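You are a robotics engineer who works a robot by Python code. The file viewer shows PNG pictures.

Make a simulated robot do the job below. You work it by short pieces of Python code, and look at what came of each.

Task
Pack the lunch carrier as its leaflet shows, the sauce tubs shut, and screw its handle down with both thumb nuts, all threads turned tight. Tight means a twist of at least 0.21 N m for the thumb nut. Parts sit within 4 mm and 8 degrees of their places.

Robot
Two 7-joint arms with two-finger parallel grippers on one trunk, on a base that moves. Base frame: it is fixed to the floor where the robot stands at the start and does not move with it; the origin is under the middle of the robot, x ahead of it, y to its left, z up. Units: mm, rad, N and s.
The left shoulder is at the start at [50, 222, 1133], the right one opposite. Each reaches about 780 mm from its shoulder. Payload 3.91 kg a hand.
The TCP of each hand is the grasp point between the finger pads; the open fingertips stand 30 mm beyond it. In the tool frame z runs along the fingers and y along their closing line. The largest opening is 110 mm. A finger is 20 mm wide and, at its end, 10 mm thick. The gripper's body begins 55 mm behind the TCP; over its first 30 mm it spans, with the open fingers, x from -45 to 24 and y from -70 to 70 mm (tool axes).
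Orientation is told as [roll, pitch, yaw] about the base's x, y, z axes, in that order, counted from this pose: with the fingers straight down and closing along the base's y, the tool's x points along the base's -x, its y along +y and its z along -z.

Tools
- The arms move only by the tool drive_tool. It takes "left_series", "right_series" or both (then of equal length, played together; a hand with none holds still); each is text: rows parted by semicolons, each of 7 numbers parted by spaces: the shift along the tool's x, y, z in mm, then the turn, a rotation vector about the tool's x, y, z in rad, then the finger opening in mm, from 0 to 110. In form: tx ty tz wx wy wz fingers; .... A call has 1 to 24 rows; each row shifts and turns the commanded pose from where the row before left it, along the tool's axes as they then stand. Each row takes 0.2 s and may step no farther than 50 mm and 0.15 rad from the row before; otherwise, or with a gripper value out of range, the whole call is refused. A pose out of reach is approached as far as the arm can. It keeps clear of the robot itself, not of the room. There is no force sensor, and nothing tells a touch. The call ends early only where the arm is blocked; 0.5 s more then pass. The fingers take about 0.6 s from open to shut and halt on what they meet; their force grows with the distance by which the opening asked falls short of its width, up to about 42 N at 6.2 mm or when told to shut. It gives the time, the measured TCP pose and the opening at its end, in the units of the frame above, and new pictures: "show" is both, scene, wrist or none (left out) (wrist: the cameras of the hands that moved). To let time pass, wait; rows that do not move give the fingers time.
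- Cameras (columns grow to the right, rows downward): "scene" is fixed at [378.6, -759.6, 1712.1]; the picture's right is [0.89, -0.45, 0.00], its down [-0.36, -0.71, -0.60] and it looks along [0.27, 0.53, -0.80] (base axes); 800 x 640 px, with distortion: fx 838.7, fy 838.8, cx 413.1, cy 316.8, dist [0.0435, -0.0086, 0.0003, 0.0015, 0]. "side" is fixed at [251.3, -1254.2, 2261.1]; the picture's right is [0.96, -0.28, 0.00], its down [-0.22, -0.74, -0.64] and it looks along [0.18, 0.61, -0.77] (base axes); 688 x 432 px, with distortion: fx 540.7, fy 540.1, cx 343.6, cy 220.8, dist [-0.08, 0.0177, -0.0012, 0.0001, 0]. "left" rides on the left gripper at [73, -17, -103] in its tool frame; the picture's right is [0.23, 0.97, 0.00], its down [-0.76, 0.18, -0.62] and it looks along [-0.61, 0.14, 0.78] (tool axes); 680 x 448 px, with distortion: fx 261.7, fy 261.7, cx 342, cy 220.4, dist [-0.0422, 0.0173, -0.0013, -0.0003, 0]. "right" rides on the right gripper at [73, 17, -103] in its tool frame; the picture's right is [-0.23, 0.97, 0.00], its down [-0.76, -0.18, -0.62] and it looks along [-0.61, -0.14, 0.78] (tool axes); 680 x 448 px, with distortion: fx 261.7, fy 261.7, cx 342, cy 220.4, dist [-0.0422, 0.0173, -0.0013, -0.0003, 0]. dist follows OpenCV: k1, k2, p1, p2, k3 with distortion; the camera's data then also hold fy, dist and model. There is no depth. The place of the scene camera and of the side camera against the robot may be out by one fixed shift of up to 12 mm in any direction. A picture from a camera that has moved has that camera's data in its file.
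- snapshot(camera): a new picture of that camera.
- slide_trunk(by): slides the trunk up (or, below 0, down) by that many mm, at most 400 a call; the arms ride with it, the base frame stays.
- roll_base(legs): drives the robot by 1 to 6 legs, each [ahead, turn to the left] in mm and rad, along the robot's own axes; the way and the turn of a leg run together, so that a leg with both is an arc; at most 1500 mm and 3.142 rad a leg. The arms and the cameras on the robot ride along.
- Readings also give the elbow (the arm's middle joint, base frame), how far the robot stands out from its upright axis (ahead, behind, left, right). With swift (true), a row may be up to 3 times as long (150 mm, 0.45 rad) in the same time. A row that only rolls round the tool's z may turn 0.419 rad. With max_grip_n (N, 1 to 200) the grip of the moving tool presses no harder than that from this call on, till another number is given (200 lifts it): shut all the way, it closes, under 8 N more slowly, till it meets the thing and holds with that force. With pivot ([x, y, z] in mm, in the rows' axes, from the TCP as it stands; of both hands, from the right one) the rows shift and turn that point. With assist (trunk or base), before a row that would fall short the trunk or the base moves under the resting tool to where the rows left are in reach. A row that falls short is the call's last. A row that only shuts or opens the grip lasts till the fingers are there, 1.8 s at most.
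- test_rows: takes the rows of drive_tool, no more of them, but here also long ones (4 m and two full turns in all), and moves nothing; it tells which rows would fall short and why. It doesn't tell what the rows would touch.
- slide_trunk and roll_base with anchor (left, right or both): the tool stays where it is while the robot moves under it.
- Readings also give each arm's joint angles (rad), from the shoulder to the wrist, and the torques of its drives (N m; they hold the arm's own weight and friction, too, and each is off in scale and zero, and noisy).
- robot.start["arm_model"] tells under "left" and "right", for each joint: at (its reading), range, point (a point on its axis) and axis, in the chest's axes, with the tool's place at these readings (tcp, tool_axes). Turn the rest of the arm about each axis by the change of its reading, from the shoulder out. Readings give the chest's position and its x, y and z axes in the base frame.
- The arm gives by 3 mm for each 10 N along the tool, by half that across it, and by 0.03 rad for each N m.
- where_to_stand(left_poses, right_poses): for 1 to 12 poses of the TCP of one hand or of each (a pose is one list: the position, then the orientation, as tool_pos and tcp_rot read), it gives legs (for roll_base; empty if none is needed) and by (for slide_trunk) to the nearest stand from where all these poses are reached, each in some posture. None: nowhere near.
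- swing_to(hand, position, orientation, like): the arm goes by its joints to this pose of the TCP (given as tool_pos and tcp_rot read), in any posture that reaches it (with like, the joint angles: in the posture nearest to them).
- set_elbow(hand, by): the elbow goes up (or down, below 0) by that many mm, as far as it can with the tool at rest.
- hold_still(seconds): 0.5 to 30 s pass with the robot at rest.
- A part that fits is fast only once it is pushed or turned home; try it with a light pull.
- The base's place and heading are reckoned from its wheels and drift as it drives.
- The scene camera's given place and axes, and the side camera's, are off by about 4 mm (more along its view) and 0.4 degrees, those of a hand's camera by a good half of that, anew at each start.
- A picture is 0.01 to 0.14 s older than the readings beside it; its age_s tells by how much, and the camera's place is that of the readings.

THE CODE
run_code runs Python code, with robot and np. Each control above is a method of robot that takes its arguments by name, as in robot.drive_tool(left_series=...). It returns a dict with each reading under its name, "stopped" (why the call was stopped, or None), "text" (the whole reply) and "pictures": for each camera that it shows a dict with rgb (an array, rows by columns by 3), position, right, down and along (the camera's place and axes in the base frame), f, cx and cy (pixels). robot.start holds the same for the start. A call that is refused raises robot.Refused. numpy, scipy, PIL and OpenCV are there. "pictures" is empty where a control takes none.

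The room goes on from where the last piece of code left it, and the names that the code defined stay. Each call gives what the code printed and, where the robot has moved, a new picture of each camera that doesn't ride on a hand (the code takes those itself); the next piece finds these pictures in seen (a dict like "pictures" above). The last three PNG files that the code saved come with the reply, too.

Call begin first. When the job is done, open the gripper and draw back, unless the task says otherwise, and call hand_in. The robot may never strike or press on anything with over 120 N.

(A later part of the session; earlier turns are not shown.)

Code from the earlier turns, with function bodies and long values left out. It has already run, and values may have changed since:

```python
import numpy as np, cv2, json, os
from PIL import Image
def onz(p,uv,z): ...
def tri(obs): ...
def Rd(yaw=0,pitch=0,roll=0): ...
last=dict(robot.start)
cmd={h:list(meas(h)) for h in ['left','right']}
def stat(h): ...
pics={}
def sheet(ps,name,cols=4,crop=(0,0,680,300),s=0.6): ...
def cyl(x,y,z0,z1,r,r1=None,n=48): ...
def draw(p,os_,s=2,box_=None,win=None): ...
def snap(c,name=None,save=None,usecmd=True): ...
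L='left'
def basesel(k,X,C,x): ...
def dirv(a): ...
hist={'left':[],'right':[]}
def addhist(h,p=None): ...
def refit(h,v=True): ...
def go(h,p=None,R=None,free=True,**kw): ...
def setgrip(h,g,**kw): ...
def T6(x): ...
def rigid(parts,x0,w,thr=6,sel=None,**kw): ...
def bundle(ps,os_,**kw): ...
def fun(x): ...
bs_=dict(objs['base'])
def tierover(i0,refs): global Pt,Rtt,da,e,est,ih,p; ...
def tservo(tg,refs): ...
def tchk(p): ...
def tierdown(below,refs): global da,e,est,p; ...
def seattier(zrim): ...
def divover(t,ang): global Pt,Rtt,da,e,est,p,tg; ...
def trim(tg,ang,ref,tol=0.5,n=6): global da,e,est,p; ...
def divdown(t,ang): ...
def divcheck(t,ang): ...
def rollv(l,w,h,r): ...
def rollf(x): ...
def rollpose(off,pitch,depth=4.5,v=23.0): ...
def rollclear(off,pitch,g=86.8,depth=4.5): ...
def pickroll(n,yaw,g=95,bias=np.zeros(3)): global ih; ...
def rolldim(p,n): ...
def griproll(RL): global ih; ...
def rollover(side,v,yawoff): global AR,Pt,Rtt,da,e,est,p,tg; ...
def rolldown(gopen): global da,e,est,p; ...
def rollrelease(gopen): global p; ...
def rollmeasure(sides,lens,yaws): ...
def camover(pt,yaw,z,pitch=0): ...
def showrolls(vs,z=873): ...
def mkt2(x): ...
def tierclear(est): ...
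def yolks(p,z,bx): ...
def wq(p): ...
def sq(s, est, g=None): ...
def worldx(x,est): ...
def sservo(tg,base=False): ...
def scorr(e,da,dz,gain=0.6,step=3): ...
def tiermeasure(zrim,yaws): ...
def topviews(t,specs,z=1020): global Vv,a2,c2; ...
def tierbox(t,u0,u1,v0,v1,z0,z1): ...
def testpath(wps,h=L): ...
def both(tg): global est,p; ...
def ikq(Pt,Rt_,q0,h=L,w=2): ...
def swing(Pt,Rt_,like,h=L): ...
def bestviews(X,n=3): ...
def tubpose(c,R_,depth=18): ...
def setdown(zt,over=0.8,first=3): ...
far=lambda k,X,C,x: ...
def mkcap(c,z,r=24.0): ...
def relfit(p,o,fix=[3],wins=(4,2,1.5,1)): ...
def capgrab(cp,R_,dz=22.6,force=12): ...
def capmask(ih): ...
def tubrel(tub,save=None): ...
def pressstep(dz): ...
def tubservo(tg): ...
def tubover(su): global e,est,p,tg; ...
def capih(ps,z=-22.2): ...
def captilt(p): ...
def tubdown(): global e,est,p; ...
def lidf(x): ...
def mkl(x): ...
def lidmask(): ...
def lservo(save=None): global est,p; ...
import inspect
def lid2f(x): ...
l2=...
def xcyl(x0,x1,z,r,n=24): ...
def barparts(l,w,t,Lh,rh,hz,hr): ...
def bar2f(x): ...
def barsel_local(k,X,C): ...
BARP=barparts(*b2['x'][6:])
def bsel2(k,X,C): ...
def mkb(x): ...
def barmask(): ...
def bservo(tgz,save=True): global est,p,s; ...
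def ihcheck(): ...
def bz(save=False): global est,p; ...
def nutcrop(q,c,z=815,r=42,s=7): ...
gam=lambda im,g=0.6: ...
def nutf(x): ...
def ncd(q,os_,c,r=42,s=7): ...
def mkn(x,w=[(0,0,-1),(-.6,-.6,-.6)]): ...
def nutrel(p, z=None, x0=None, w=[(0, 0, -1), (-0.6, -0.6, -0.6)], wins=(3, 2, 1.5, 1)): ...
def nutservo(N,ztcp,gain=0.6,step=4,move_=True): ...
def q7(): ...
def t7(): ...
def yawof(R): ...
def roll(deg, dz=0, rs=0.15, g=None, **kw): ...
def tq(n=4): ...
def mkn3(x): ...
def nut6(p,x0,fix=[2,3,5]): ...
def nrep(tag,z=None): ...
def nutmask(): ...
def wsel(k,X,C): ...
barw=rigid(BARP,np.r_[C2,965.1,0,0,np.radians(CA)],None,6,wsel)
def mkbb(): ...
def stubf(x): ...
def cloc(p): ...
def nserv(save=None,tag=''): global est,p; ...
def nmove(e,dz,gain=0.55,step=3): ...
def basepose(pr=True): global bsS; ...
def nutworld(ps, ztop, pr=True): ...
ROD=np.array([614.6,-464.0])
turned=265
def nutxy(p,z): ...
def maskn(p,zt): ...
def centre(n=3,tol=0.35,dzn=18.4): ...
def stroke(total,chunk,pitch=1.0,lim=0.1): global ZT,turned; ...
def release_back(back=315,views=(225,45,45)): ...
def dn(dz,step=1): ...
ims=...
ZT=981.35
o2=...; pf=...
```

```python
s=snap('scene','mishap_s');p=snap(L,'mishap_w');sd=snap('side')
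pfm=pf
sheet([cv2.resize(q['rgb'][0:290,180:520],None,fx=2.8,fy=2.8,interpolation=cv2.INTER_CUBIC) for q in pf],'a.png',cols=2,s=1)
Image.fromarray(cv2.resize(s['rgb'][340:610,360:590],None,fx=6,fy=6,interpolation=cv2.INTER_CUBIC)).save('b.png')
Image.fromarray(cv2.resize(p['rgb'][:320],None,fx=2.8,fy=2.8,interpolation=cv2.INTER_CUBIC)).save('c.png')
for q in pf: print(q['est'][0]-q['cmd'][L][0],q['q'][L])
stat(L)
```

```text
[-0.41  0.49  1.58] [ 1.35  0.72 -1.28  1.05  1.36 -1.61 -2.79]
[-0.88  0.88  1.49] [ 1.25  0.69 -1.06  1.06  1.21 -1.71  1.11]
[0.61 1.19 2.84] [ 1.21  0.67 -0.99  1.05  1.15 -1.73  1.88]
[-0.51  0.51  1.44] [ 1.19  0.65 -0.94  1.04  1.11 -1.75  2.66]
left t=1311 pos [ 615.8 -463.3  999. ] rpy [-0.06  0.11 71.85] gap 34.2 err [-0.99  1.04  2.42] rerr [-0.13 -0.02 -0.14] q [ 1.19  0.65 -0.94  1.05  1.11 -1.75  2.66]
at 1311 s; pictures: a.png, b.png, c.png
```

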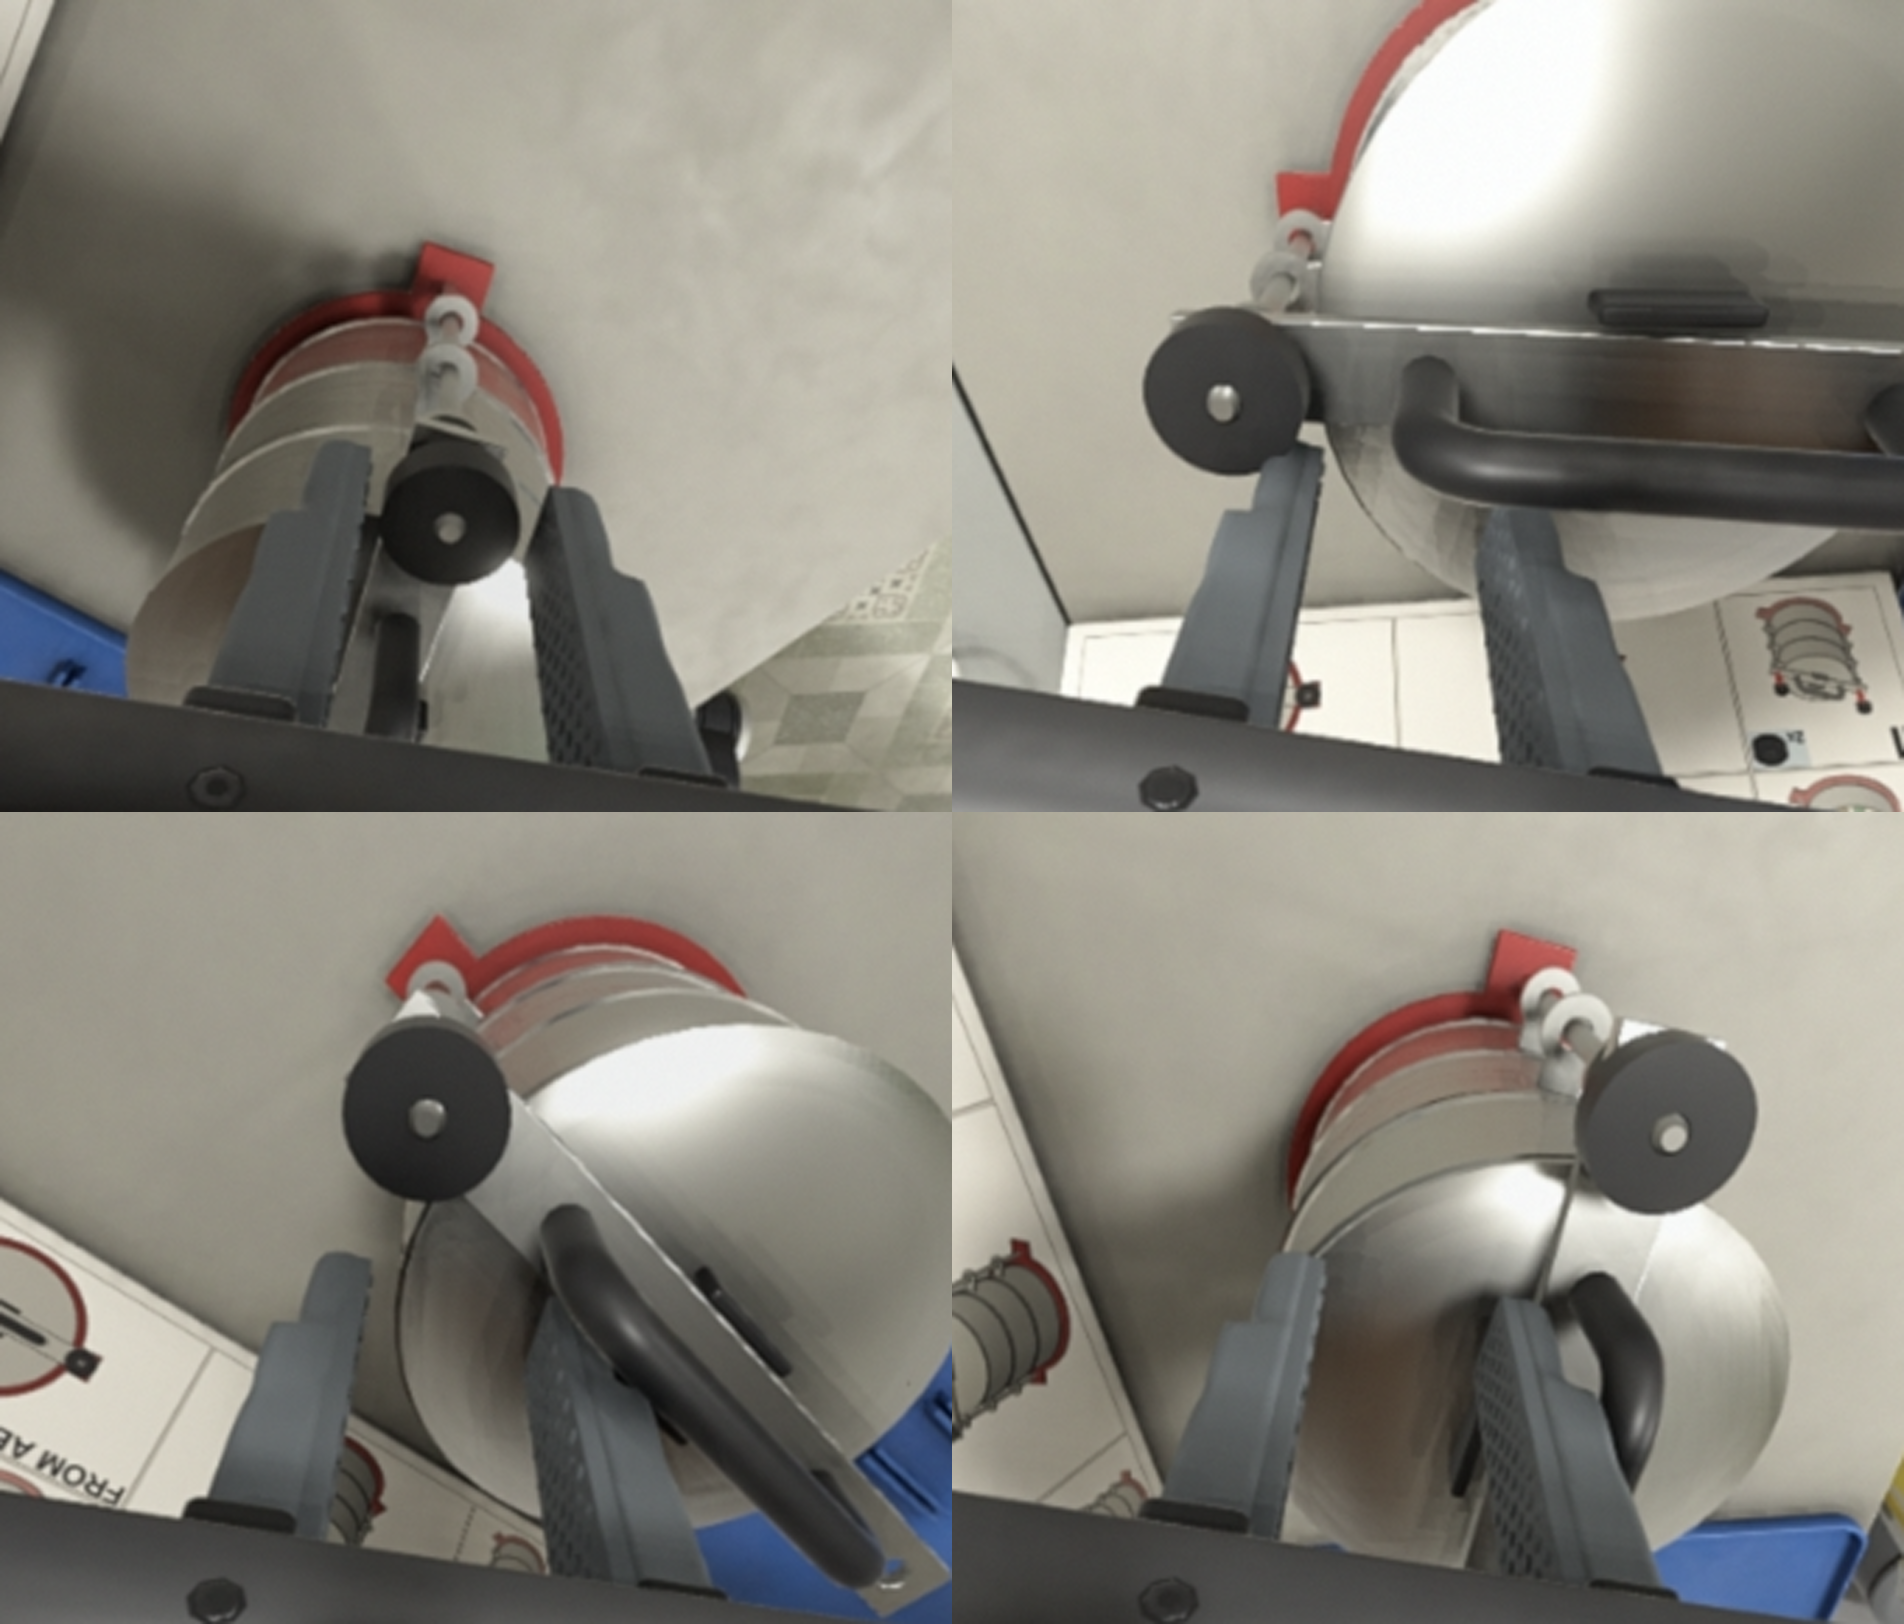

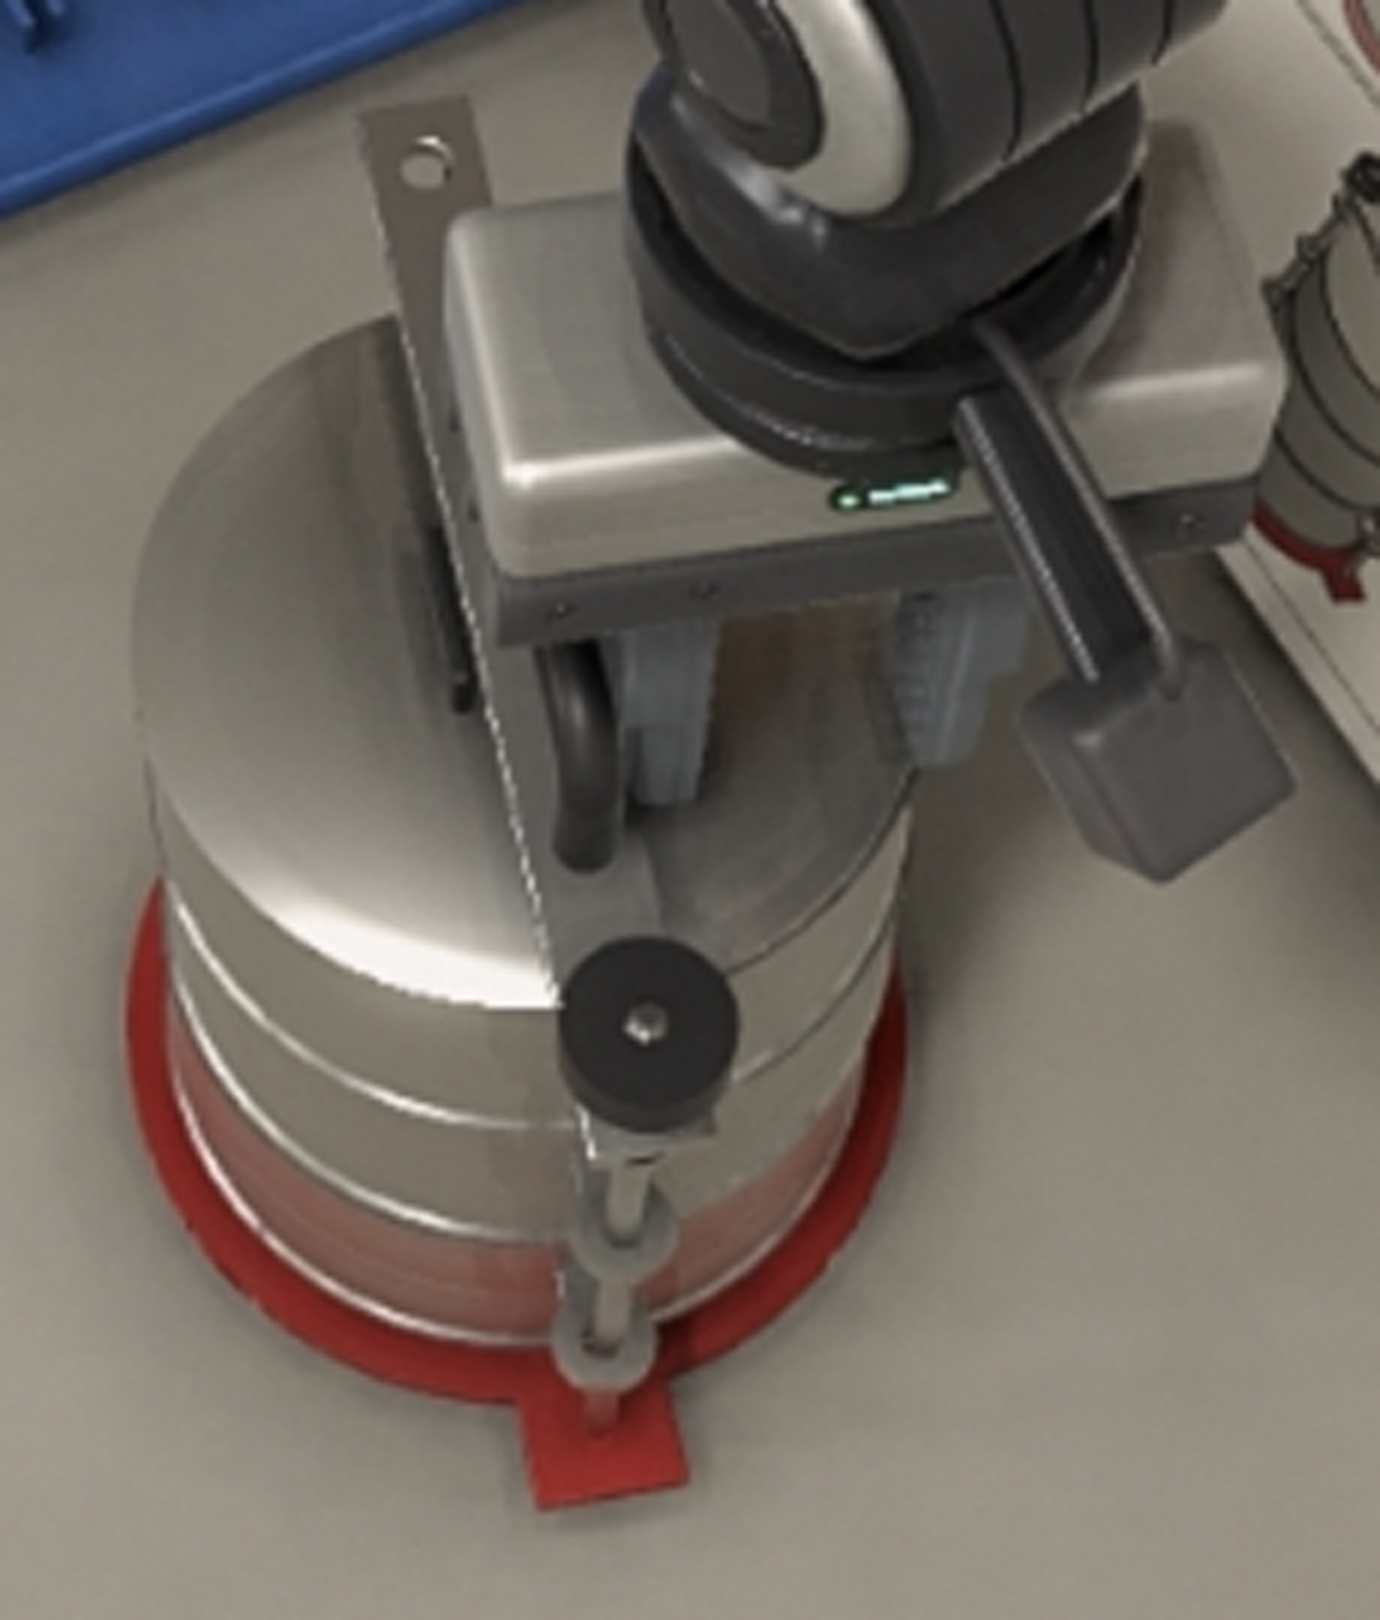

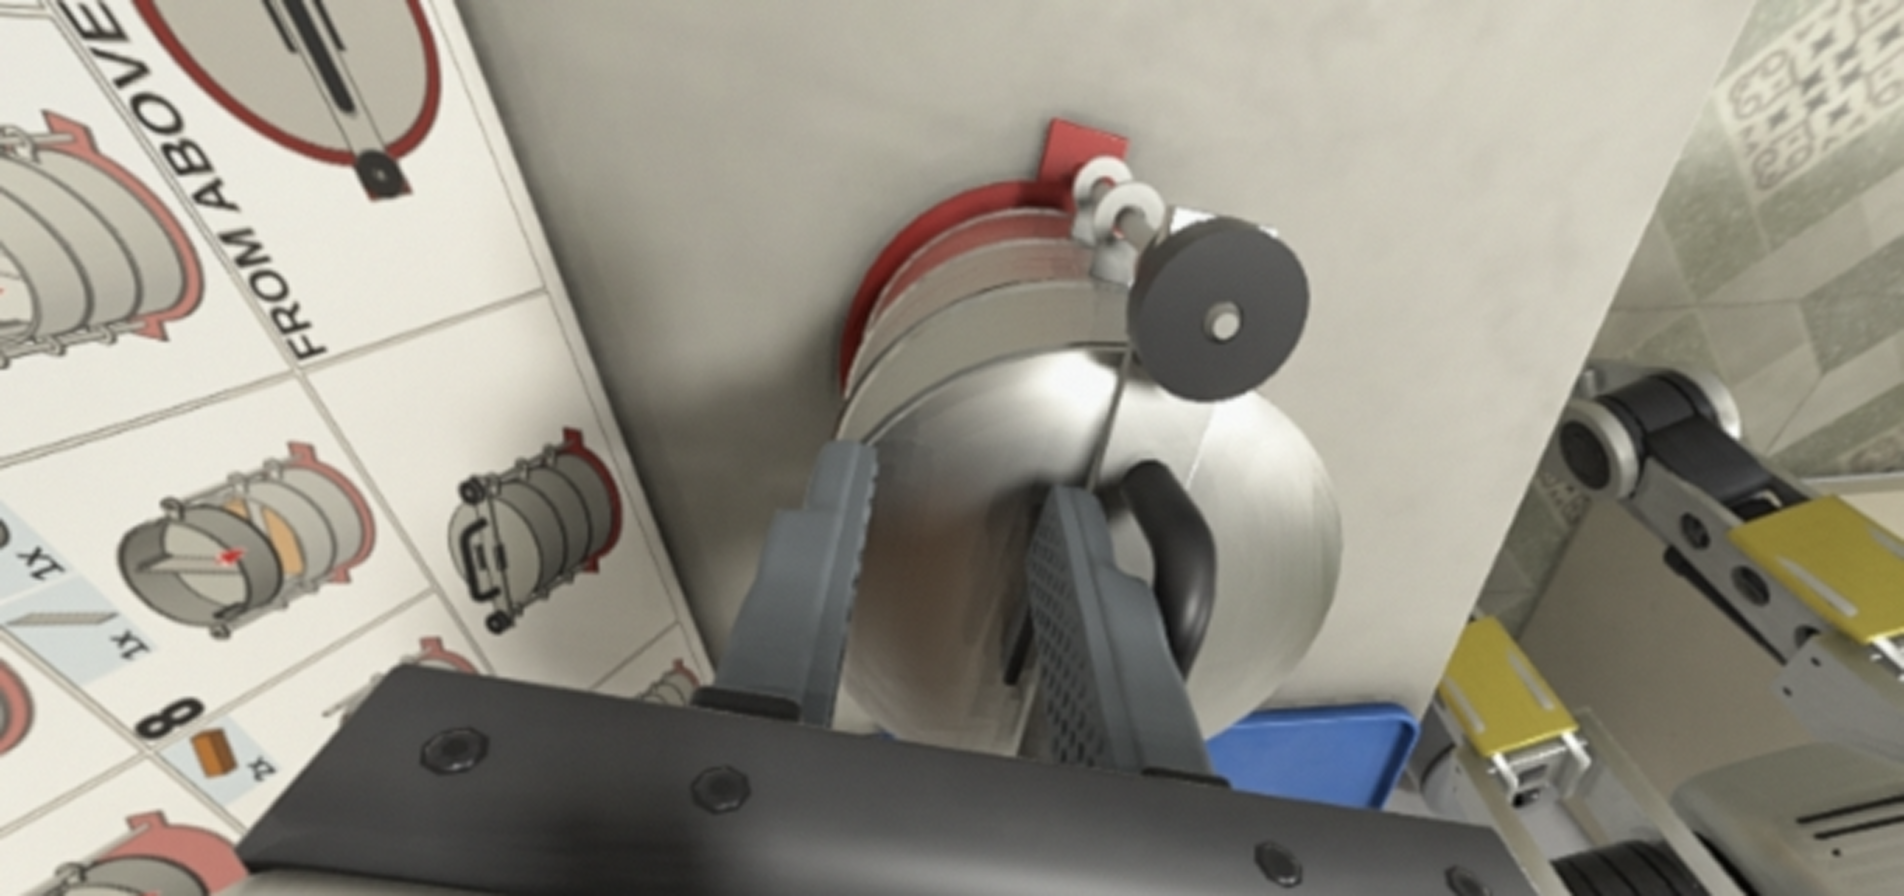

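```python
go(L,cmd[L][0]+[0,0,6],free=False,quiet=True,step=2)
p=snap(L);print(p['est'][0]-cmd[L][0])
go(L,cmd[L][0]+[0,0,8]-2*cmd[L][1][:,1],free=False,quiet=True,step=3)
p1=snap(L);print(p1['est'][0]-cmd[L][0])
go(L,cmd[L][0]+[0,0,60],free=False,quiet=True,step=8)
p=snap(L,'m1');s=snap('scene','m1s');stat(L)
Image.fromarray(cv2.resize(s['rgb'][340:610,360:590],None,fx=6,fy=6,interpolation=cv2.INTER_CUBIC)).save('b.png')
Image.fromarray(cv2.resize(p['rgb'][:320],None,fx=2.8,fy=2.8,interpolation=cv2.INTER_CUBIC)).save('c.png')
```

```text
[-0.6  -0.23  1.46]
[-1.76 -0.21  1.83]
left t=1315 pos [ 616.8 -464.1 1073.1] rpy [-0.06  0.   71.79] gap 34.7 err [-1.89  0.85  2.52] rerr [-0.02 -0.05 -0.2 ] q [ 1.32  0.64 -0.9   1.04  1.12 -1.9   2.66]
at 1315 s; pictures: scene, side, b.png, c.png
```

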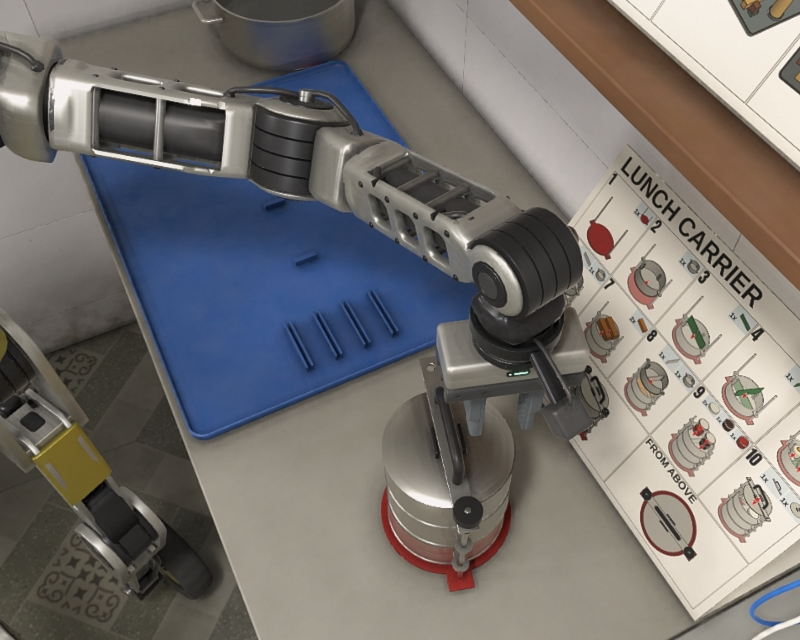

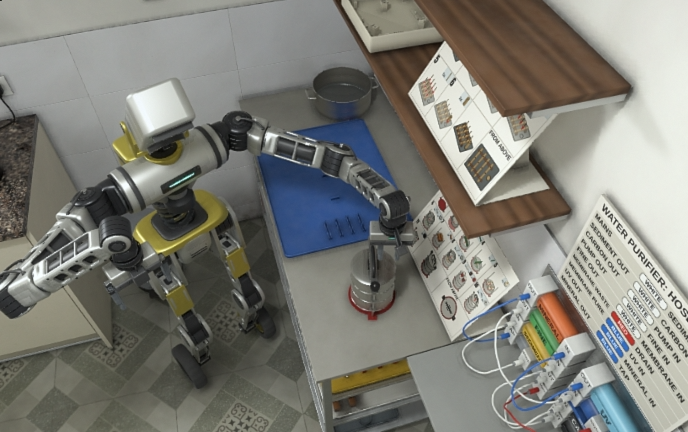

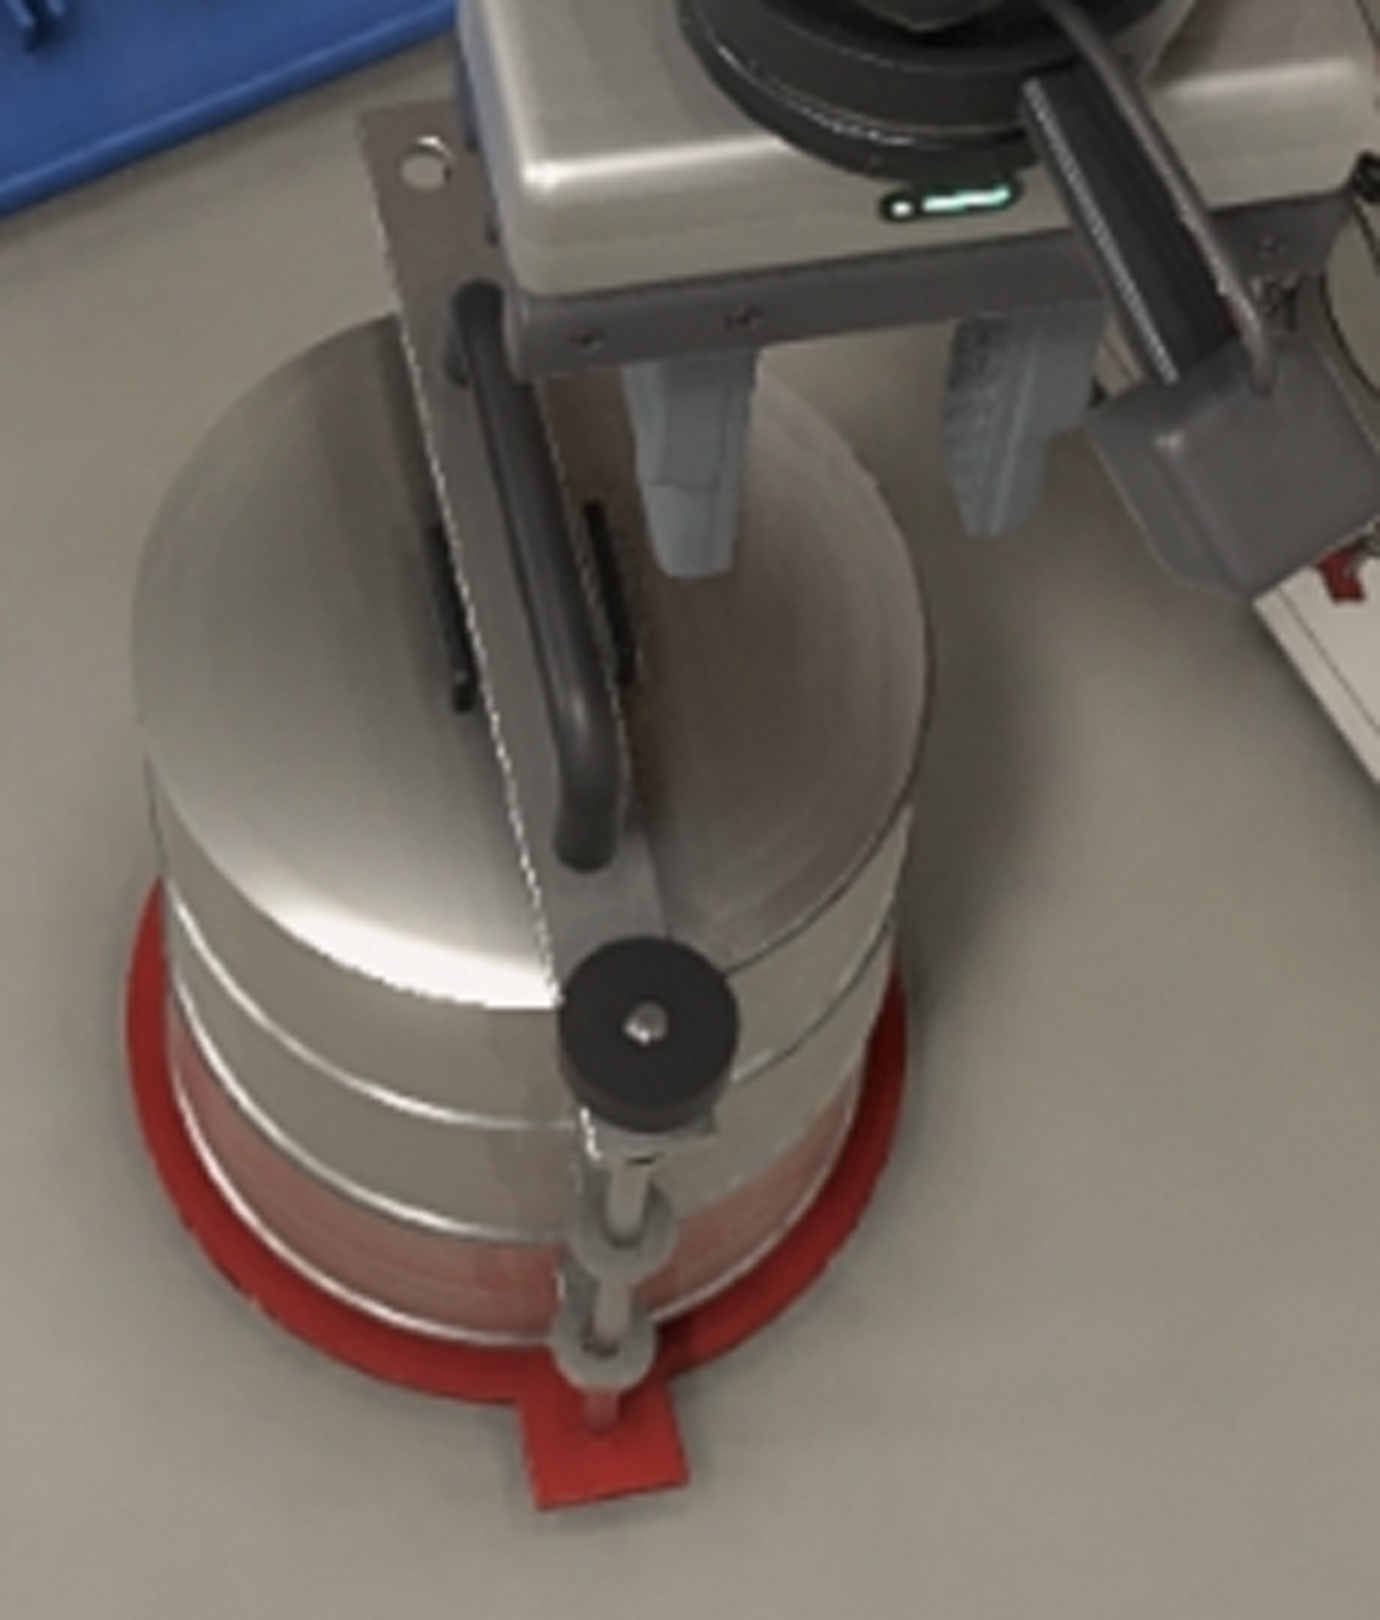

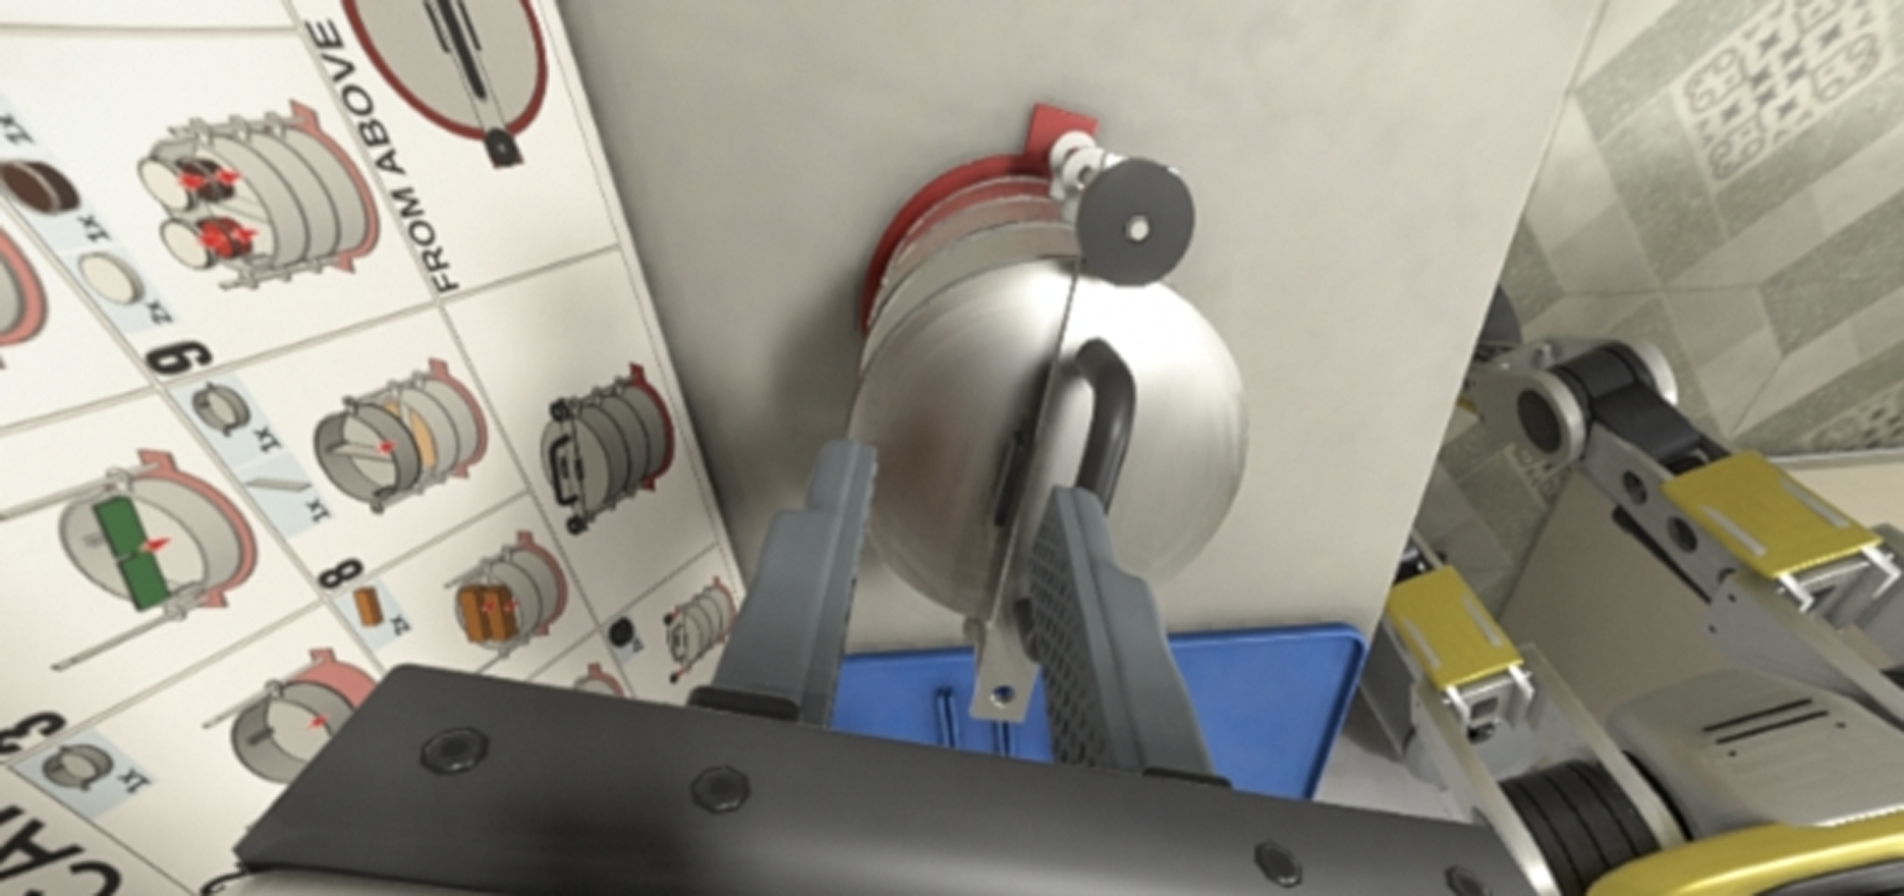

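```python
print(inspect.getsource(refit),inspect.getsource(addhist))
hist[L].clear()
s=pics['m1s']
e1=onz(s,[360+612/6,340+1500/6],806);print(e1)
c1=onz(s,[360+(125+905)/12,340+1030/6],806);print(c1)
```

```text
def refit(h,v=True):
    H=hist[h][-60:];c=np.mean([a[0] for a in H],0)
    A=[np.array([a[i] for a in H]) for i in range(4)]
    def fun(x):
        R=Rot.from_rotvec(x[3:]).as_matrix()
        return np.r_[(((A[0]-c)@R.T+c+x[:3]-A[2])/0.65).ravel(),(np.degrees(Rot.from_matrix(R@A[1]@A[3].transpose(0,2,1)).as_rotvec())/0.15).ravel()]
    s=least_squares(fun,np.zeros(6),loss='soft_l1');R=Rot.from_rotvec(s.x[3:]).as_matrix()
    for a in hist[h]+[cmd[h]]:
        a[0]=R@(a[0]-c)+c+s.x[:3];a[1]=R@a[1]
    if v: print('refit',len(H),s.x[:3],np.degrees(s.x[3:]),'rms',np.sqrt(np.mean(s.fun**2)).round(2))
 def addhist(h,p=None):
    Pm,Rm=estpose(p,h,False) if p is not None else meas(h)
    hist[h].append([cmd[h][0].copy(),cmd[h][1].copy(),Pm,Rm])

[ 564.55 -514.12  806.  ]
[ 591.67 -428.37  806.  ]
at 1315 s; pictures: none, as the robot has not moved
```

```python
cmd[L][0]=cmd[L][0]+[0,0,3.0]
Cn=np.array([591.7,-428.4]);An=np.degrees(np.arctan2(e1[1]-c1[1],e1[0]-c1[0]));print(An)
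path=[(np.r_[Cn,1090],Rd(72)),(np.r_[Cn,1085],Rd(An+90)),(np.r_[Cn,1085]-30*dirv(An),Rd(An)),(np.r_[Cn,1085],Rd(An-90))]
print(testpath(path))
pm=[]
for P_,R_ in path: go(L,P_,R_,quiet=True,g=70);pm.append(snap(L))
stat(L)
sheet([cv2.resize(q['rgb'][0:290,180:520],None,fx=2.8,fy=2.8,interpolation=cv2.INTER_CUBIC) for q in pm],'a.png',cols=2,s=1)
```

```text
-107.54951582773255
every row is in reach
left t=1326 pos [ 591.1 -429.2 1087. ] rpy [  0.06  -0.06 162.2 ] gap 69.7 err [-0.44 -0.6   1.73] rerr [-0.02  0.05 -0.2 ] q [ 1.45  0.85 -1.21  1.33  1.43 -1.81 -1.85]
at 1326 s; pictures: scene, side, a.png
```

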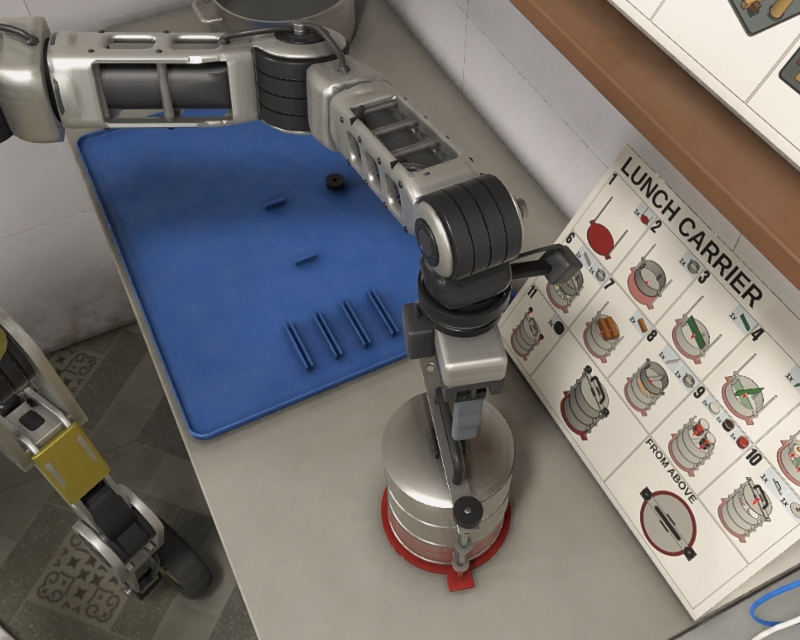

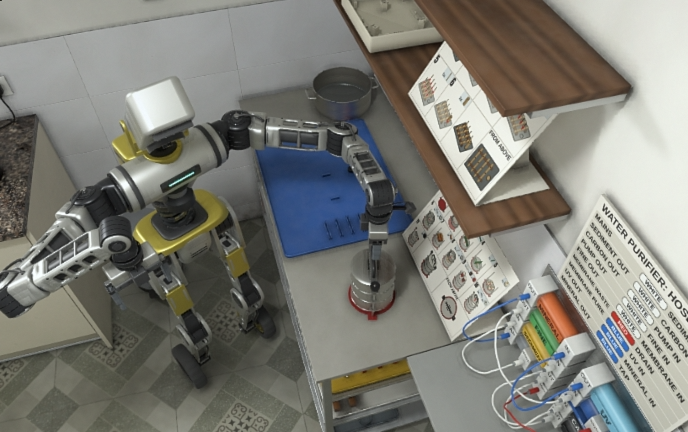

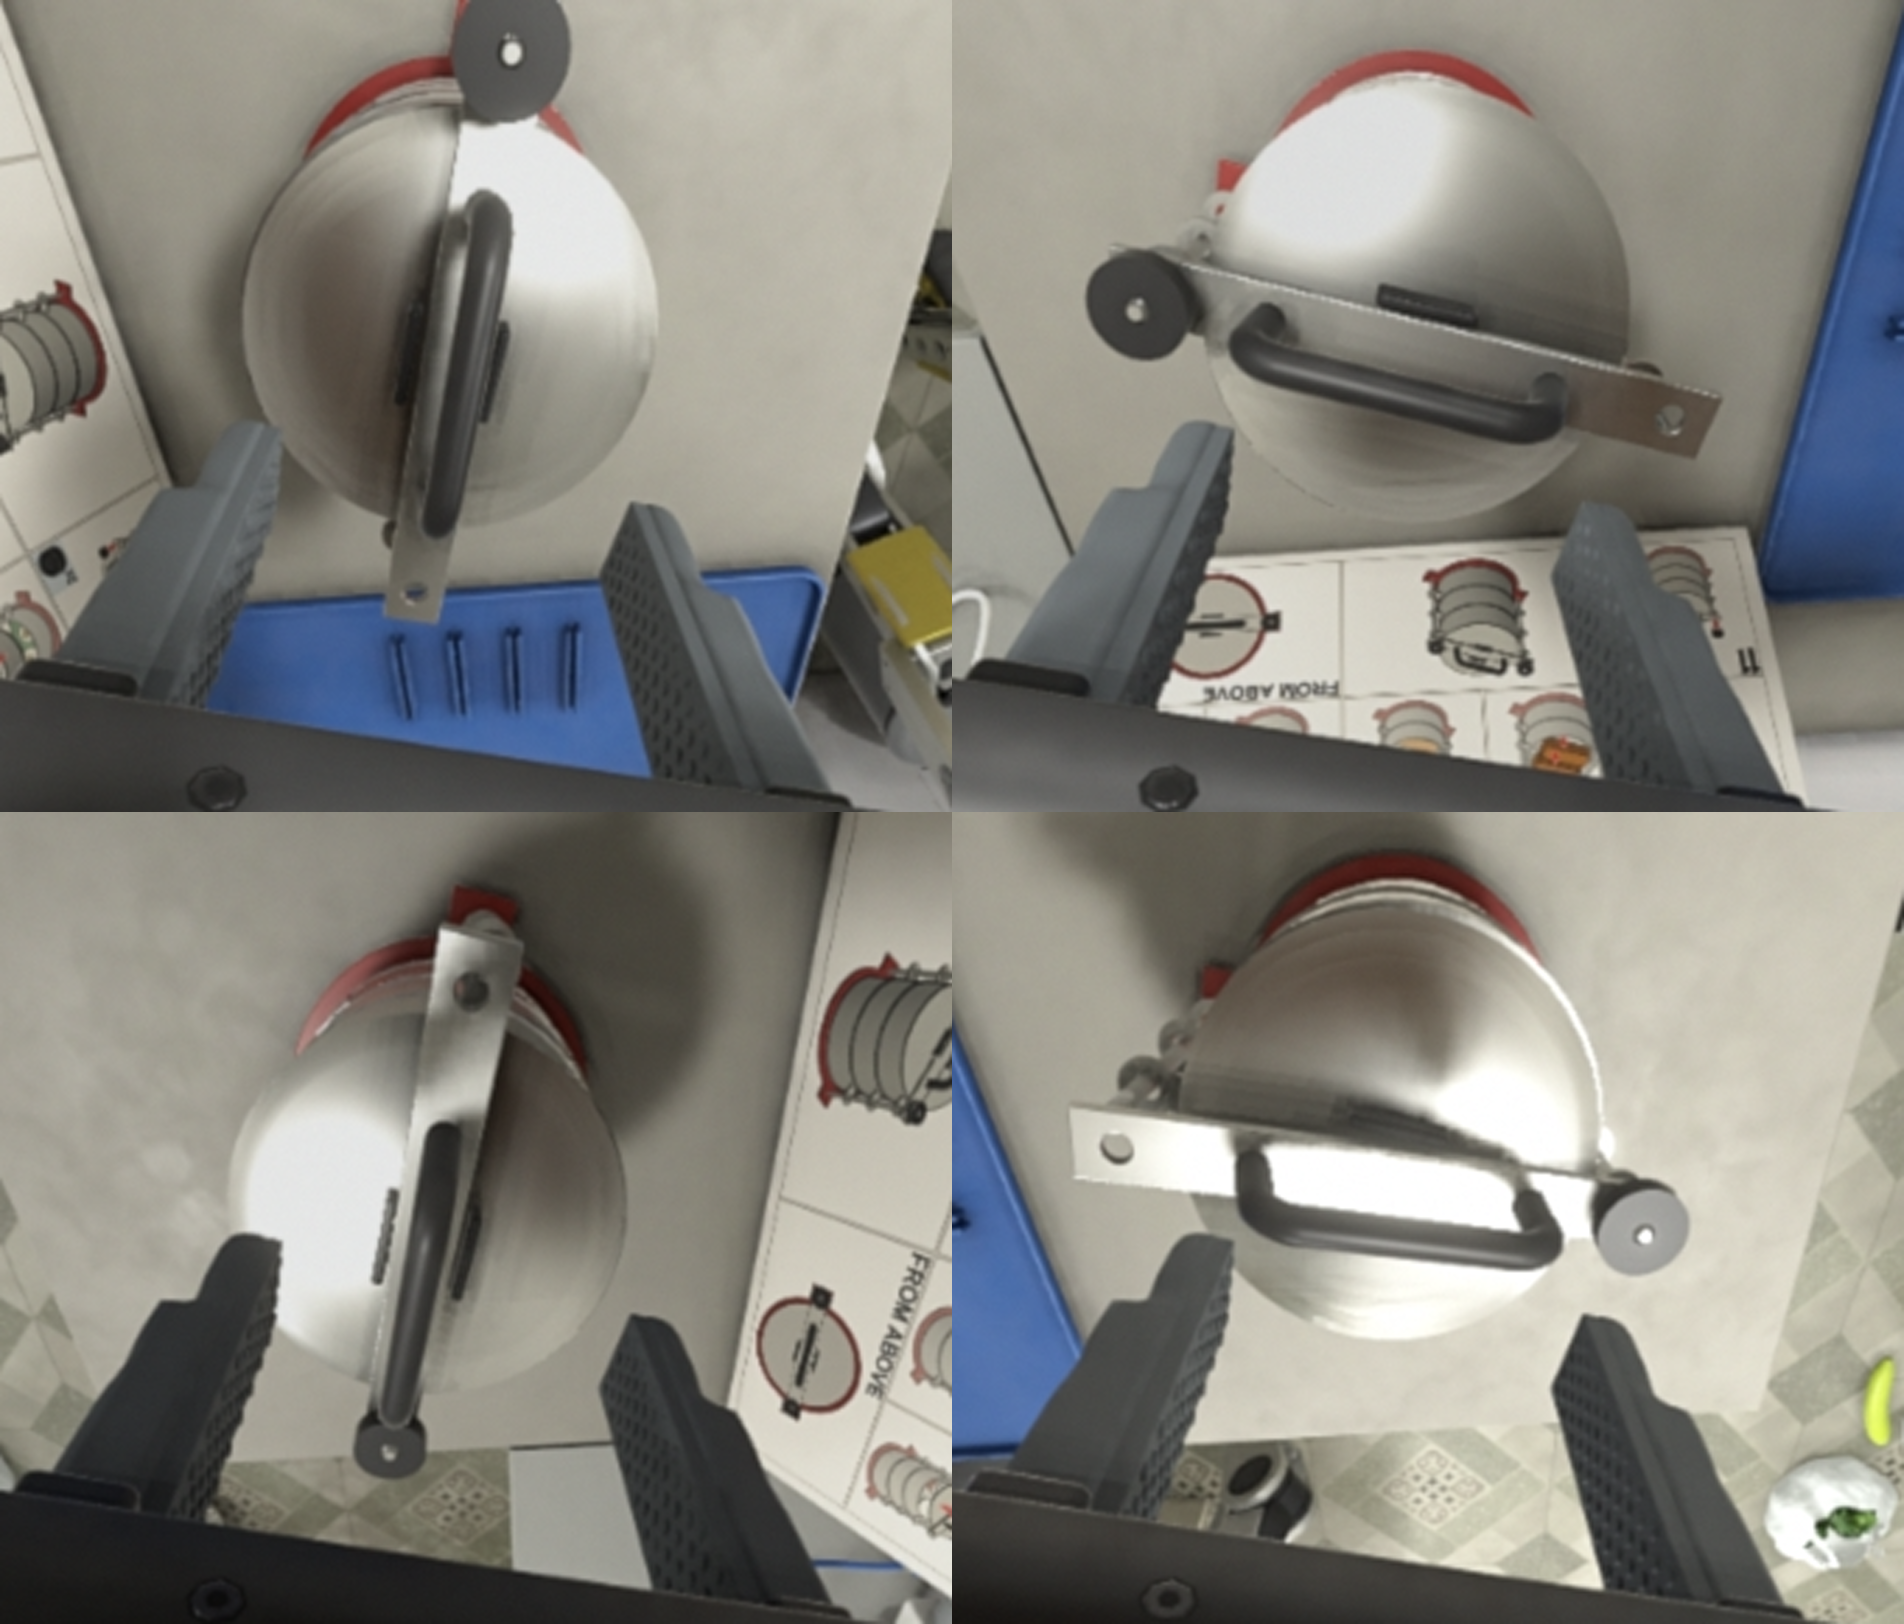

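```python
bs_old=dict(bs_);bs_old['x']=bs_['x'].copy();l2_old=l2['x'].copy();barw_old=barw['x'].copy()
s=snap('scene','m2s')
bn=mkbb();bn['x']=bs_['x'].copy();bn['x'][:2]=Cn;bn['x'][2]=np.radians(An);bn['fix']=list(range(3,10))
bn['sel']=lambda k,X,C,x:(k<2)&basesel(k,X,C,x)&((k==1)|((X[:,:2]-x[:2])@(C[:2]-x[:2])>2000))
allp=pm+[pics['m1']]
for q in allp: q['sp']=1.0;q['sr']=0.08;q['d']=np.zeros(6)
bundle([s],[bn],wins=(6,4,2,1.5,1),poses=False);print('base',bn['x'][:2],np.degrees(bn['x'][2]))
# initial bar pose from its free hole
hpx=[(pm[0],(180+413/2.8,592/2.8)),(pm[1],(180+(1671-952)/2.8,417/2.8)),(pm[2],(180+471/2.8,(990-812)/2.8)),(pm[3],(180+(1117-952)/2.8,(1147-812)/2.8))]
```

```text
n 95 median |r| 0.137 inl 1.0
base [ 592.63 -425.14] -107.6193902711139
(obs)
at 1326 s; pictures: none, as the robot has not moved
```

```python
H,res=tri(hpx);print('hole',H,res)
Un=dirv(np.degrees(bn['x'][2]));Vn=dirv(np.degrees(bn['x'][2])+90);Cn=bn['x'][:2].copy()
RFn=np.r_[Cn,0]+79*Un;RNn=np.r_[Cn,0]-79*Un;print('rods',RFn,RNn,'hole rel near rod u,v',(H-RNn)@Un,(H-RNn)@Vn)
Hf=RFn+[0,0,964.0];d=Hf-H;ang=np.arctan2(d[1],d[0]);tilt=np.arcsin(-d[2]/np.linalg.norm(d));print(np.linalg.norm(d),np.degrees(ang),np.degrees(tilt))
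rv=tilt*np.array([-np.sin(ang),np.cos(ang)])
def wsel2(k,X,C):
    if k==0: return (X[:,2]>-1)&(np.abs(X[:,0])>20)&(X[:,0]<60)
    if k==1: return np.zeros(len(X),bool)
    if k==2: return np.ones(len(X),bool)
    return np.abs(X[:,0])<26
bt=rigid(BARP,np.r_[(H+Hf)/2,rv,ang],None,6,wsel2)
ln=dict(l2);ln['x']=l2_old.copy();ln['x'][:2]=Cn;ln['x'][5]=bn['x'][2];ln['fix']=list(range(6,12));ln['sel']=lambda k,X,C,x:(X[:,2]>x[2]+10) if k else np.abs((X-x[:3])@Vn)>25
nt=rigid([cyl(0,0,-10.2,0,13.87,n=48)],np.r_[RFn[:2],979.5,0,0,0],[(-.6,-.6,-.6)],5);nt['fix']=[3,4,5]
bundle(allp+[s],[bn,bt,ln,nt],wins=(4,3,2,1.5,1))
Cn=bn['x'][:2].copy();An=np.degrees(bn['x'][2]);Un=dirv(An);Vn=dirv(An+90)
def uv_(X): d=np.array(X[:3])-np.r_[Cn,0];return np.round([d@Un,d@Vn,d[2]],2)
print('base',Cn,An)
Rb=T6(bt['x']);print('bar',uv_(bt['x']),'ang',np.degrees(bt['x'][5])-An,'pitch/roll',np.degrees(np.arcsin(Rb[2,:2])),'holes',uv_(bt['x'][:3]+79*Rb[:,0]),uv_(bt['x'][:3]-79*Rb[:,0]))
print('lid',uv_(ln['x']),np.degrees(ln['x'][3:5]),np.degrees(ln['x'][5])-An,'nut',uv_(nt['x']));print([q['d'][:3] for q in allp])
sheet([draw(q,[bt,ln,nt,bs_ if False else dict(bn)],s=3,box_=(200,0,500,260)) for q in pm],'a.png',cols=2,s=1)
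```

```text
hole [ 609.91 -350.52  984.48] [0.2, 0.7, 0.1, 0.8]
rods [ 568.71 -500.43    0.  ] [ 616.54 -349.85    0.  ] hole rel near rod u,v 2.6526733251345407 -6.116358974963972
156.81039027570782 -105.3646965466744 7.503270235837155
n 2177 median |r| 0.182 inl 0.84
base [ 592.92 -425.11] -107.80313192860665
bar [  1.78  -3.7  973.09] ang 2.173199192188804 pitch/roll [-8.03  1.63] holes [ 79.94  -0.58 962.05] [-76.39  -6.83 984.12]
lid [ -0.54  -2.72 955.84] [-0.21 -0.  ] 0.09095371815111264 nut [ 78.91   0.21 978.18]
[array([0.22, 0.49, 0.15]), array([-0.36, -0.02,  0.31]), array([-0.16,  0.17,  0.79]), array([0.05, 0.22, 0.11]), array([-0.23,  0.18,  0.52])]
at 1326 s; pictures: a.png
```

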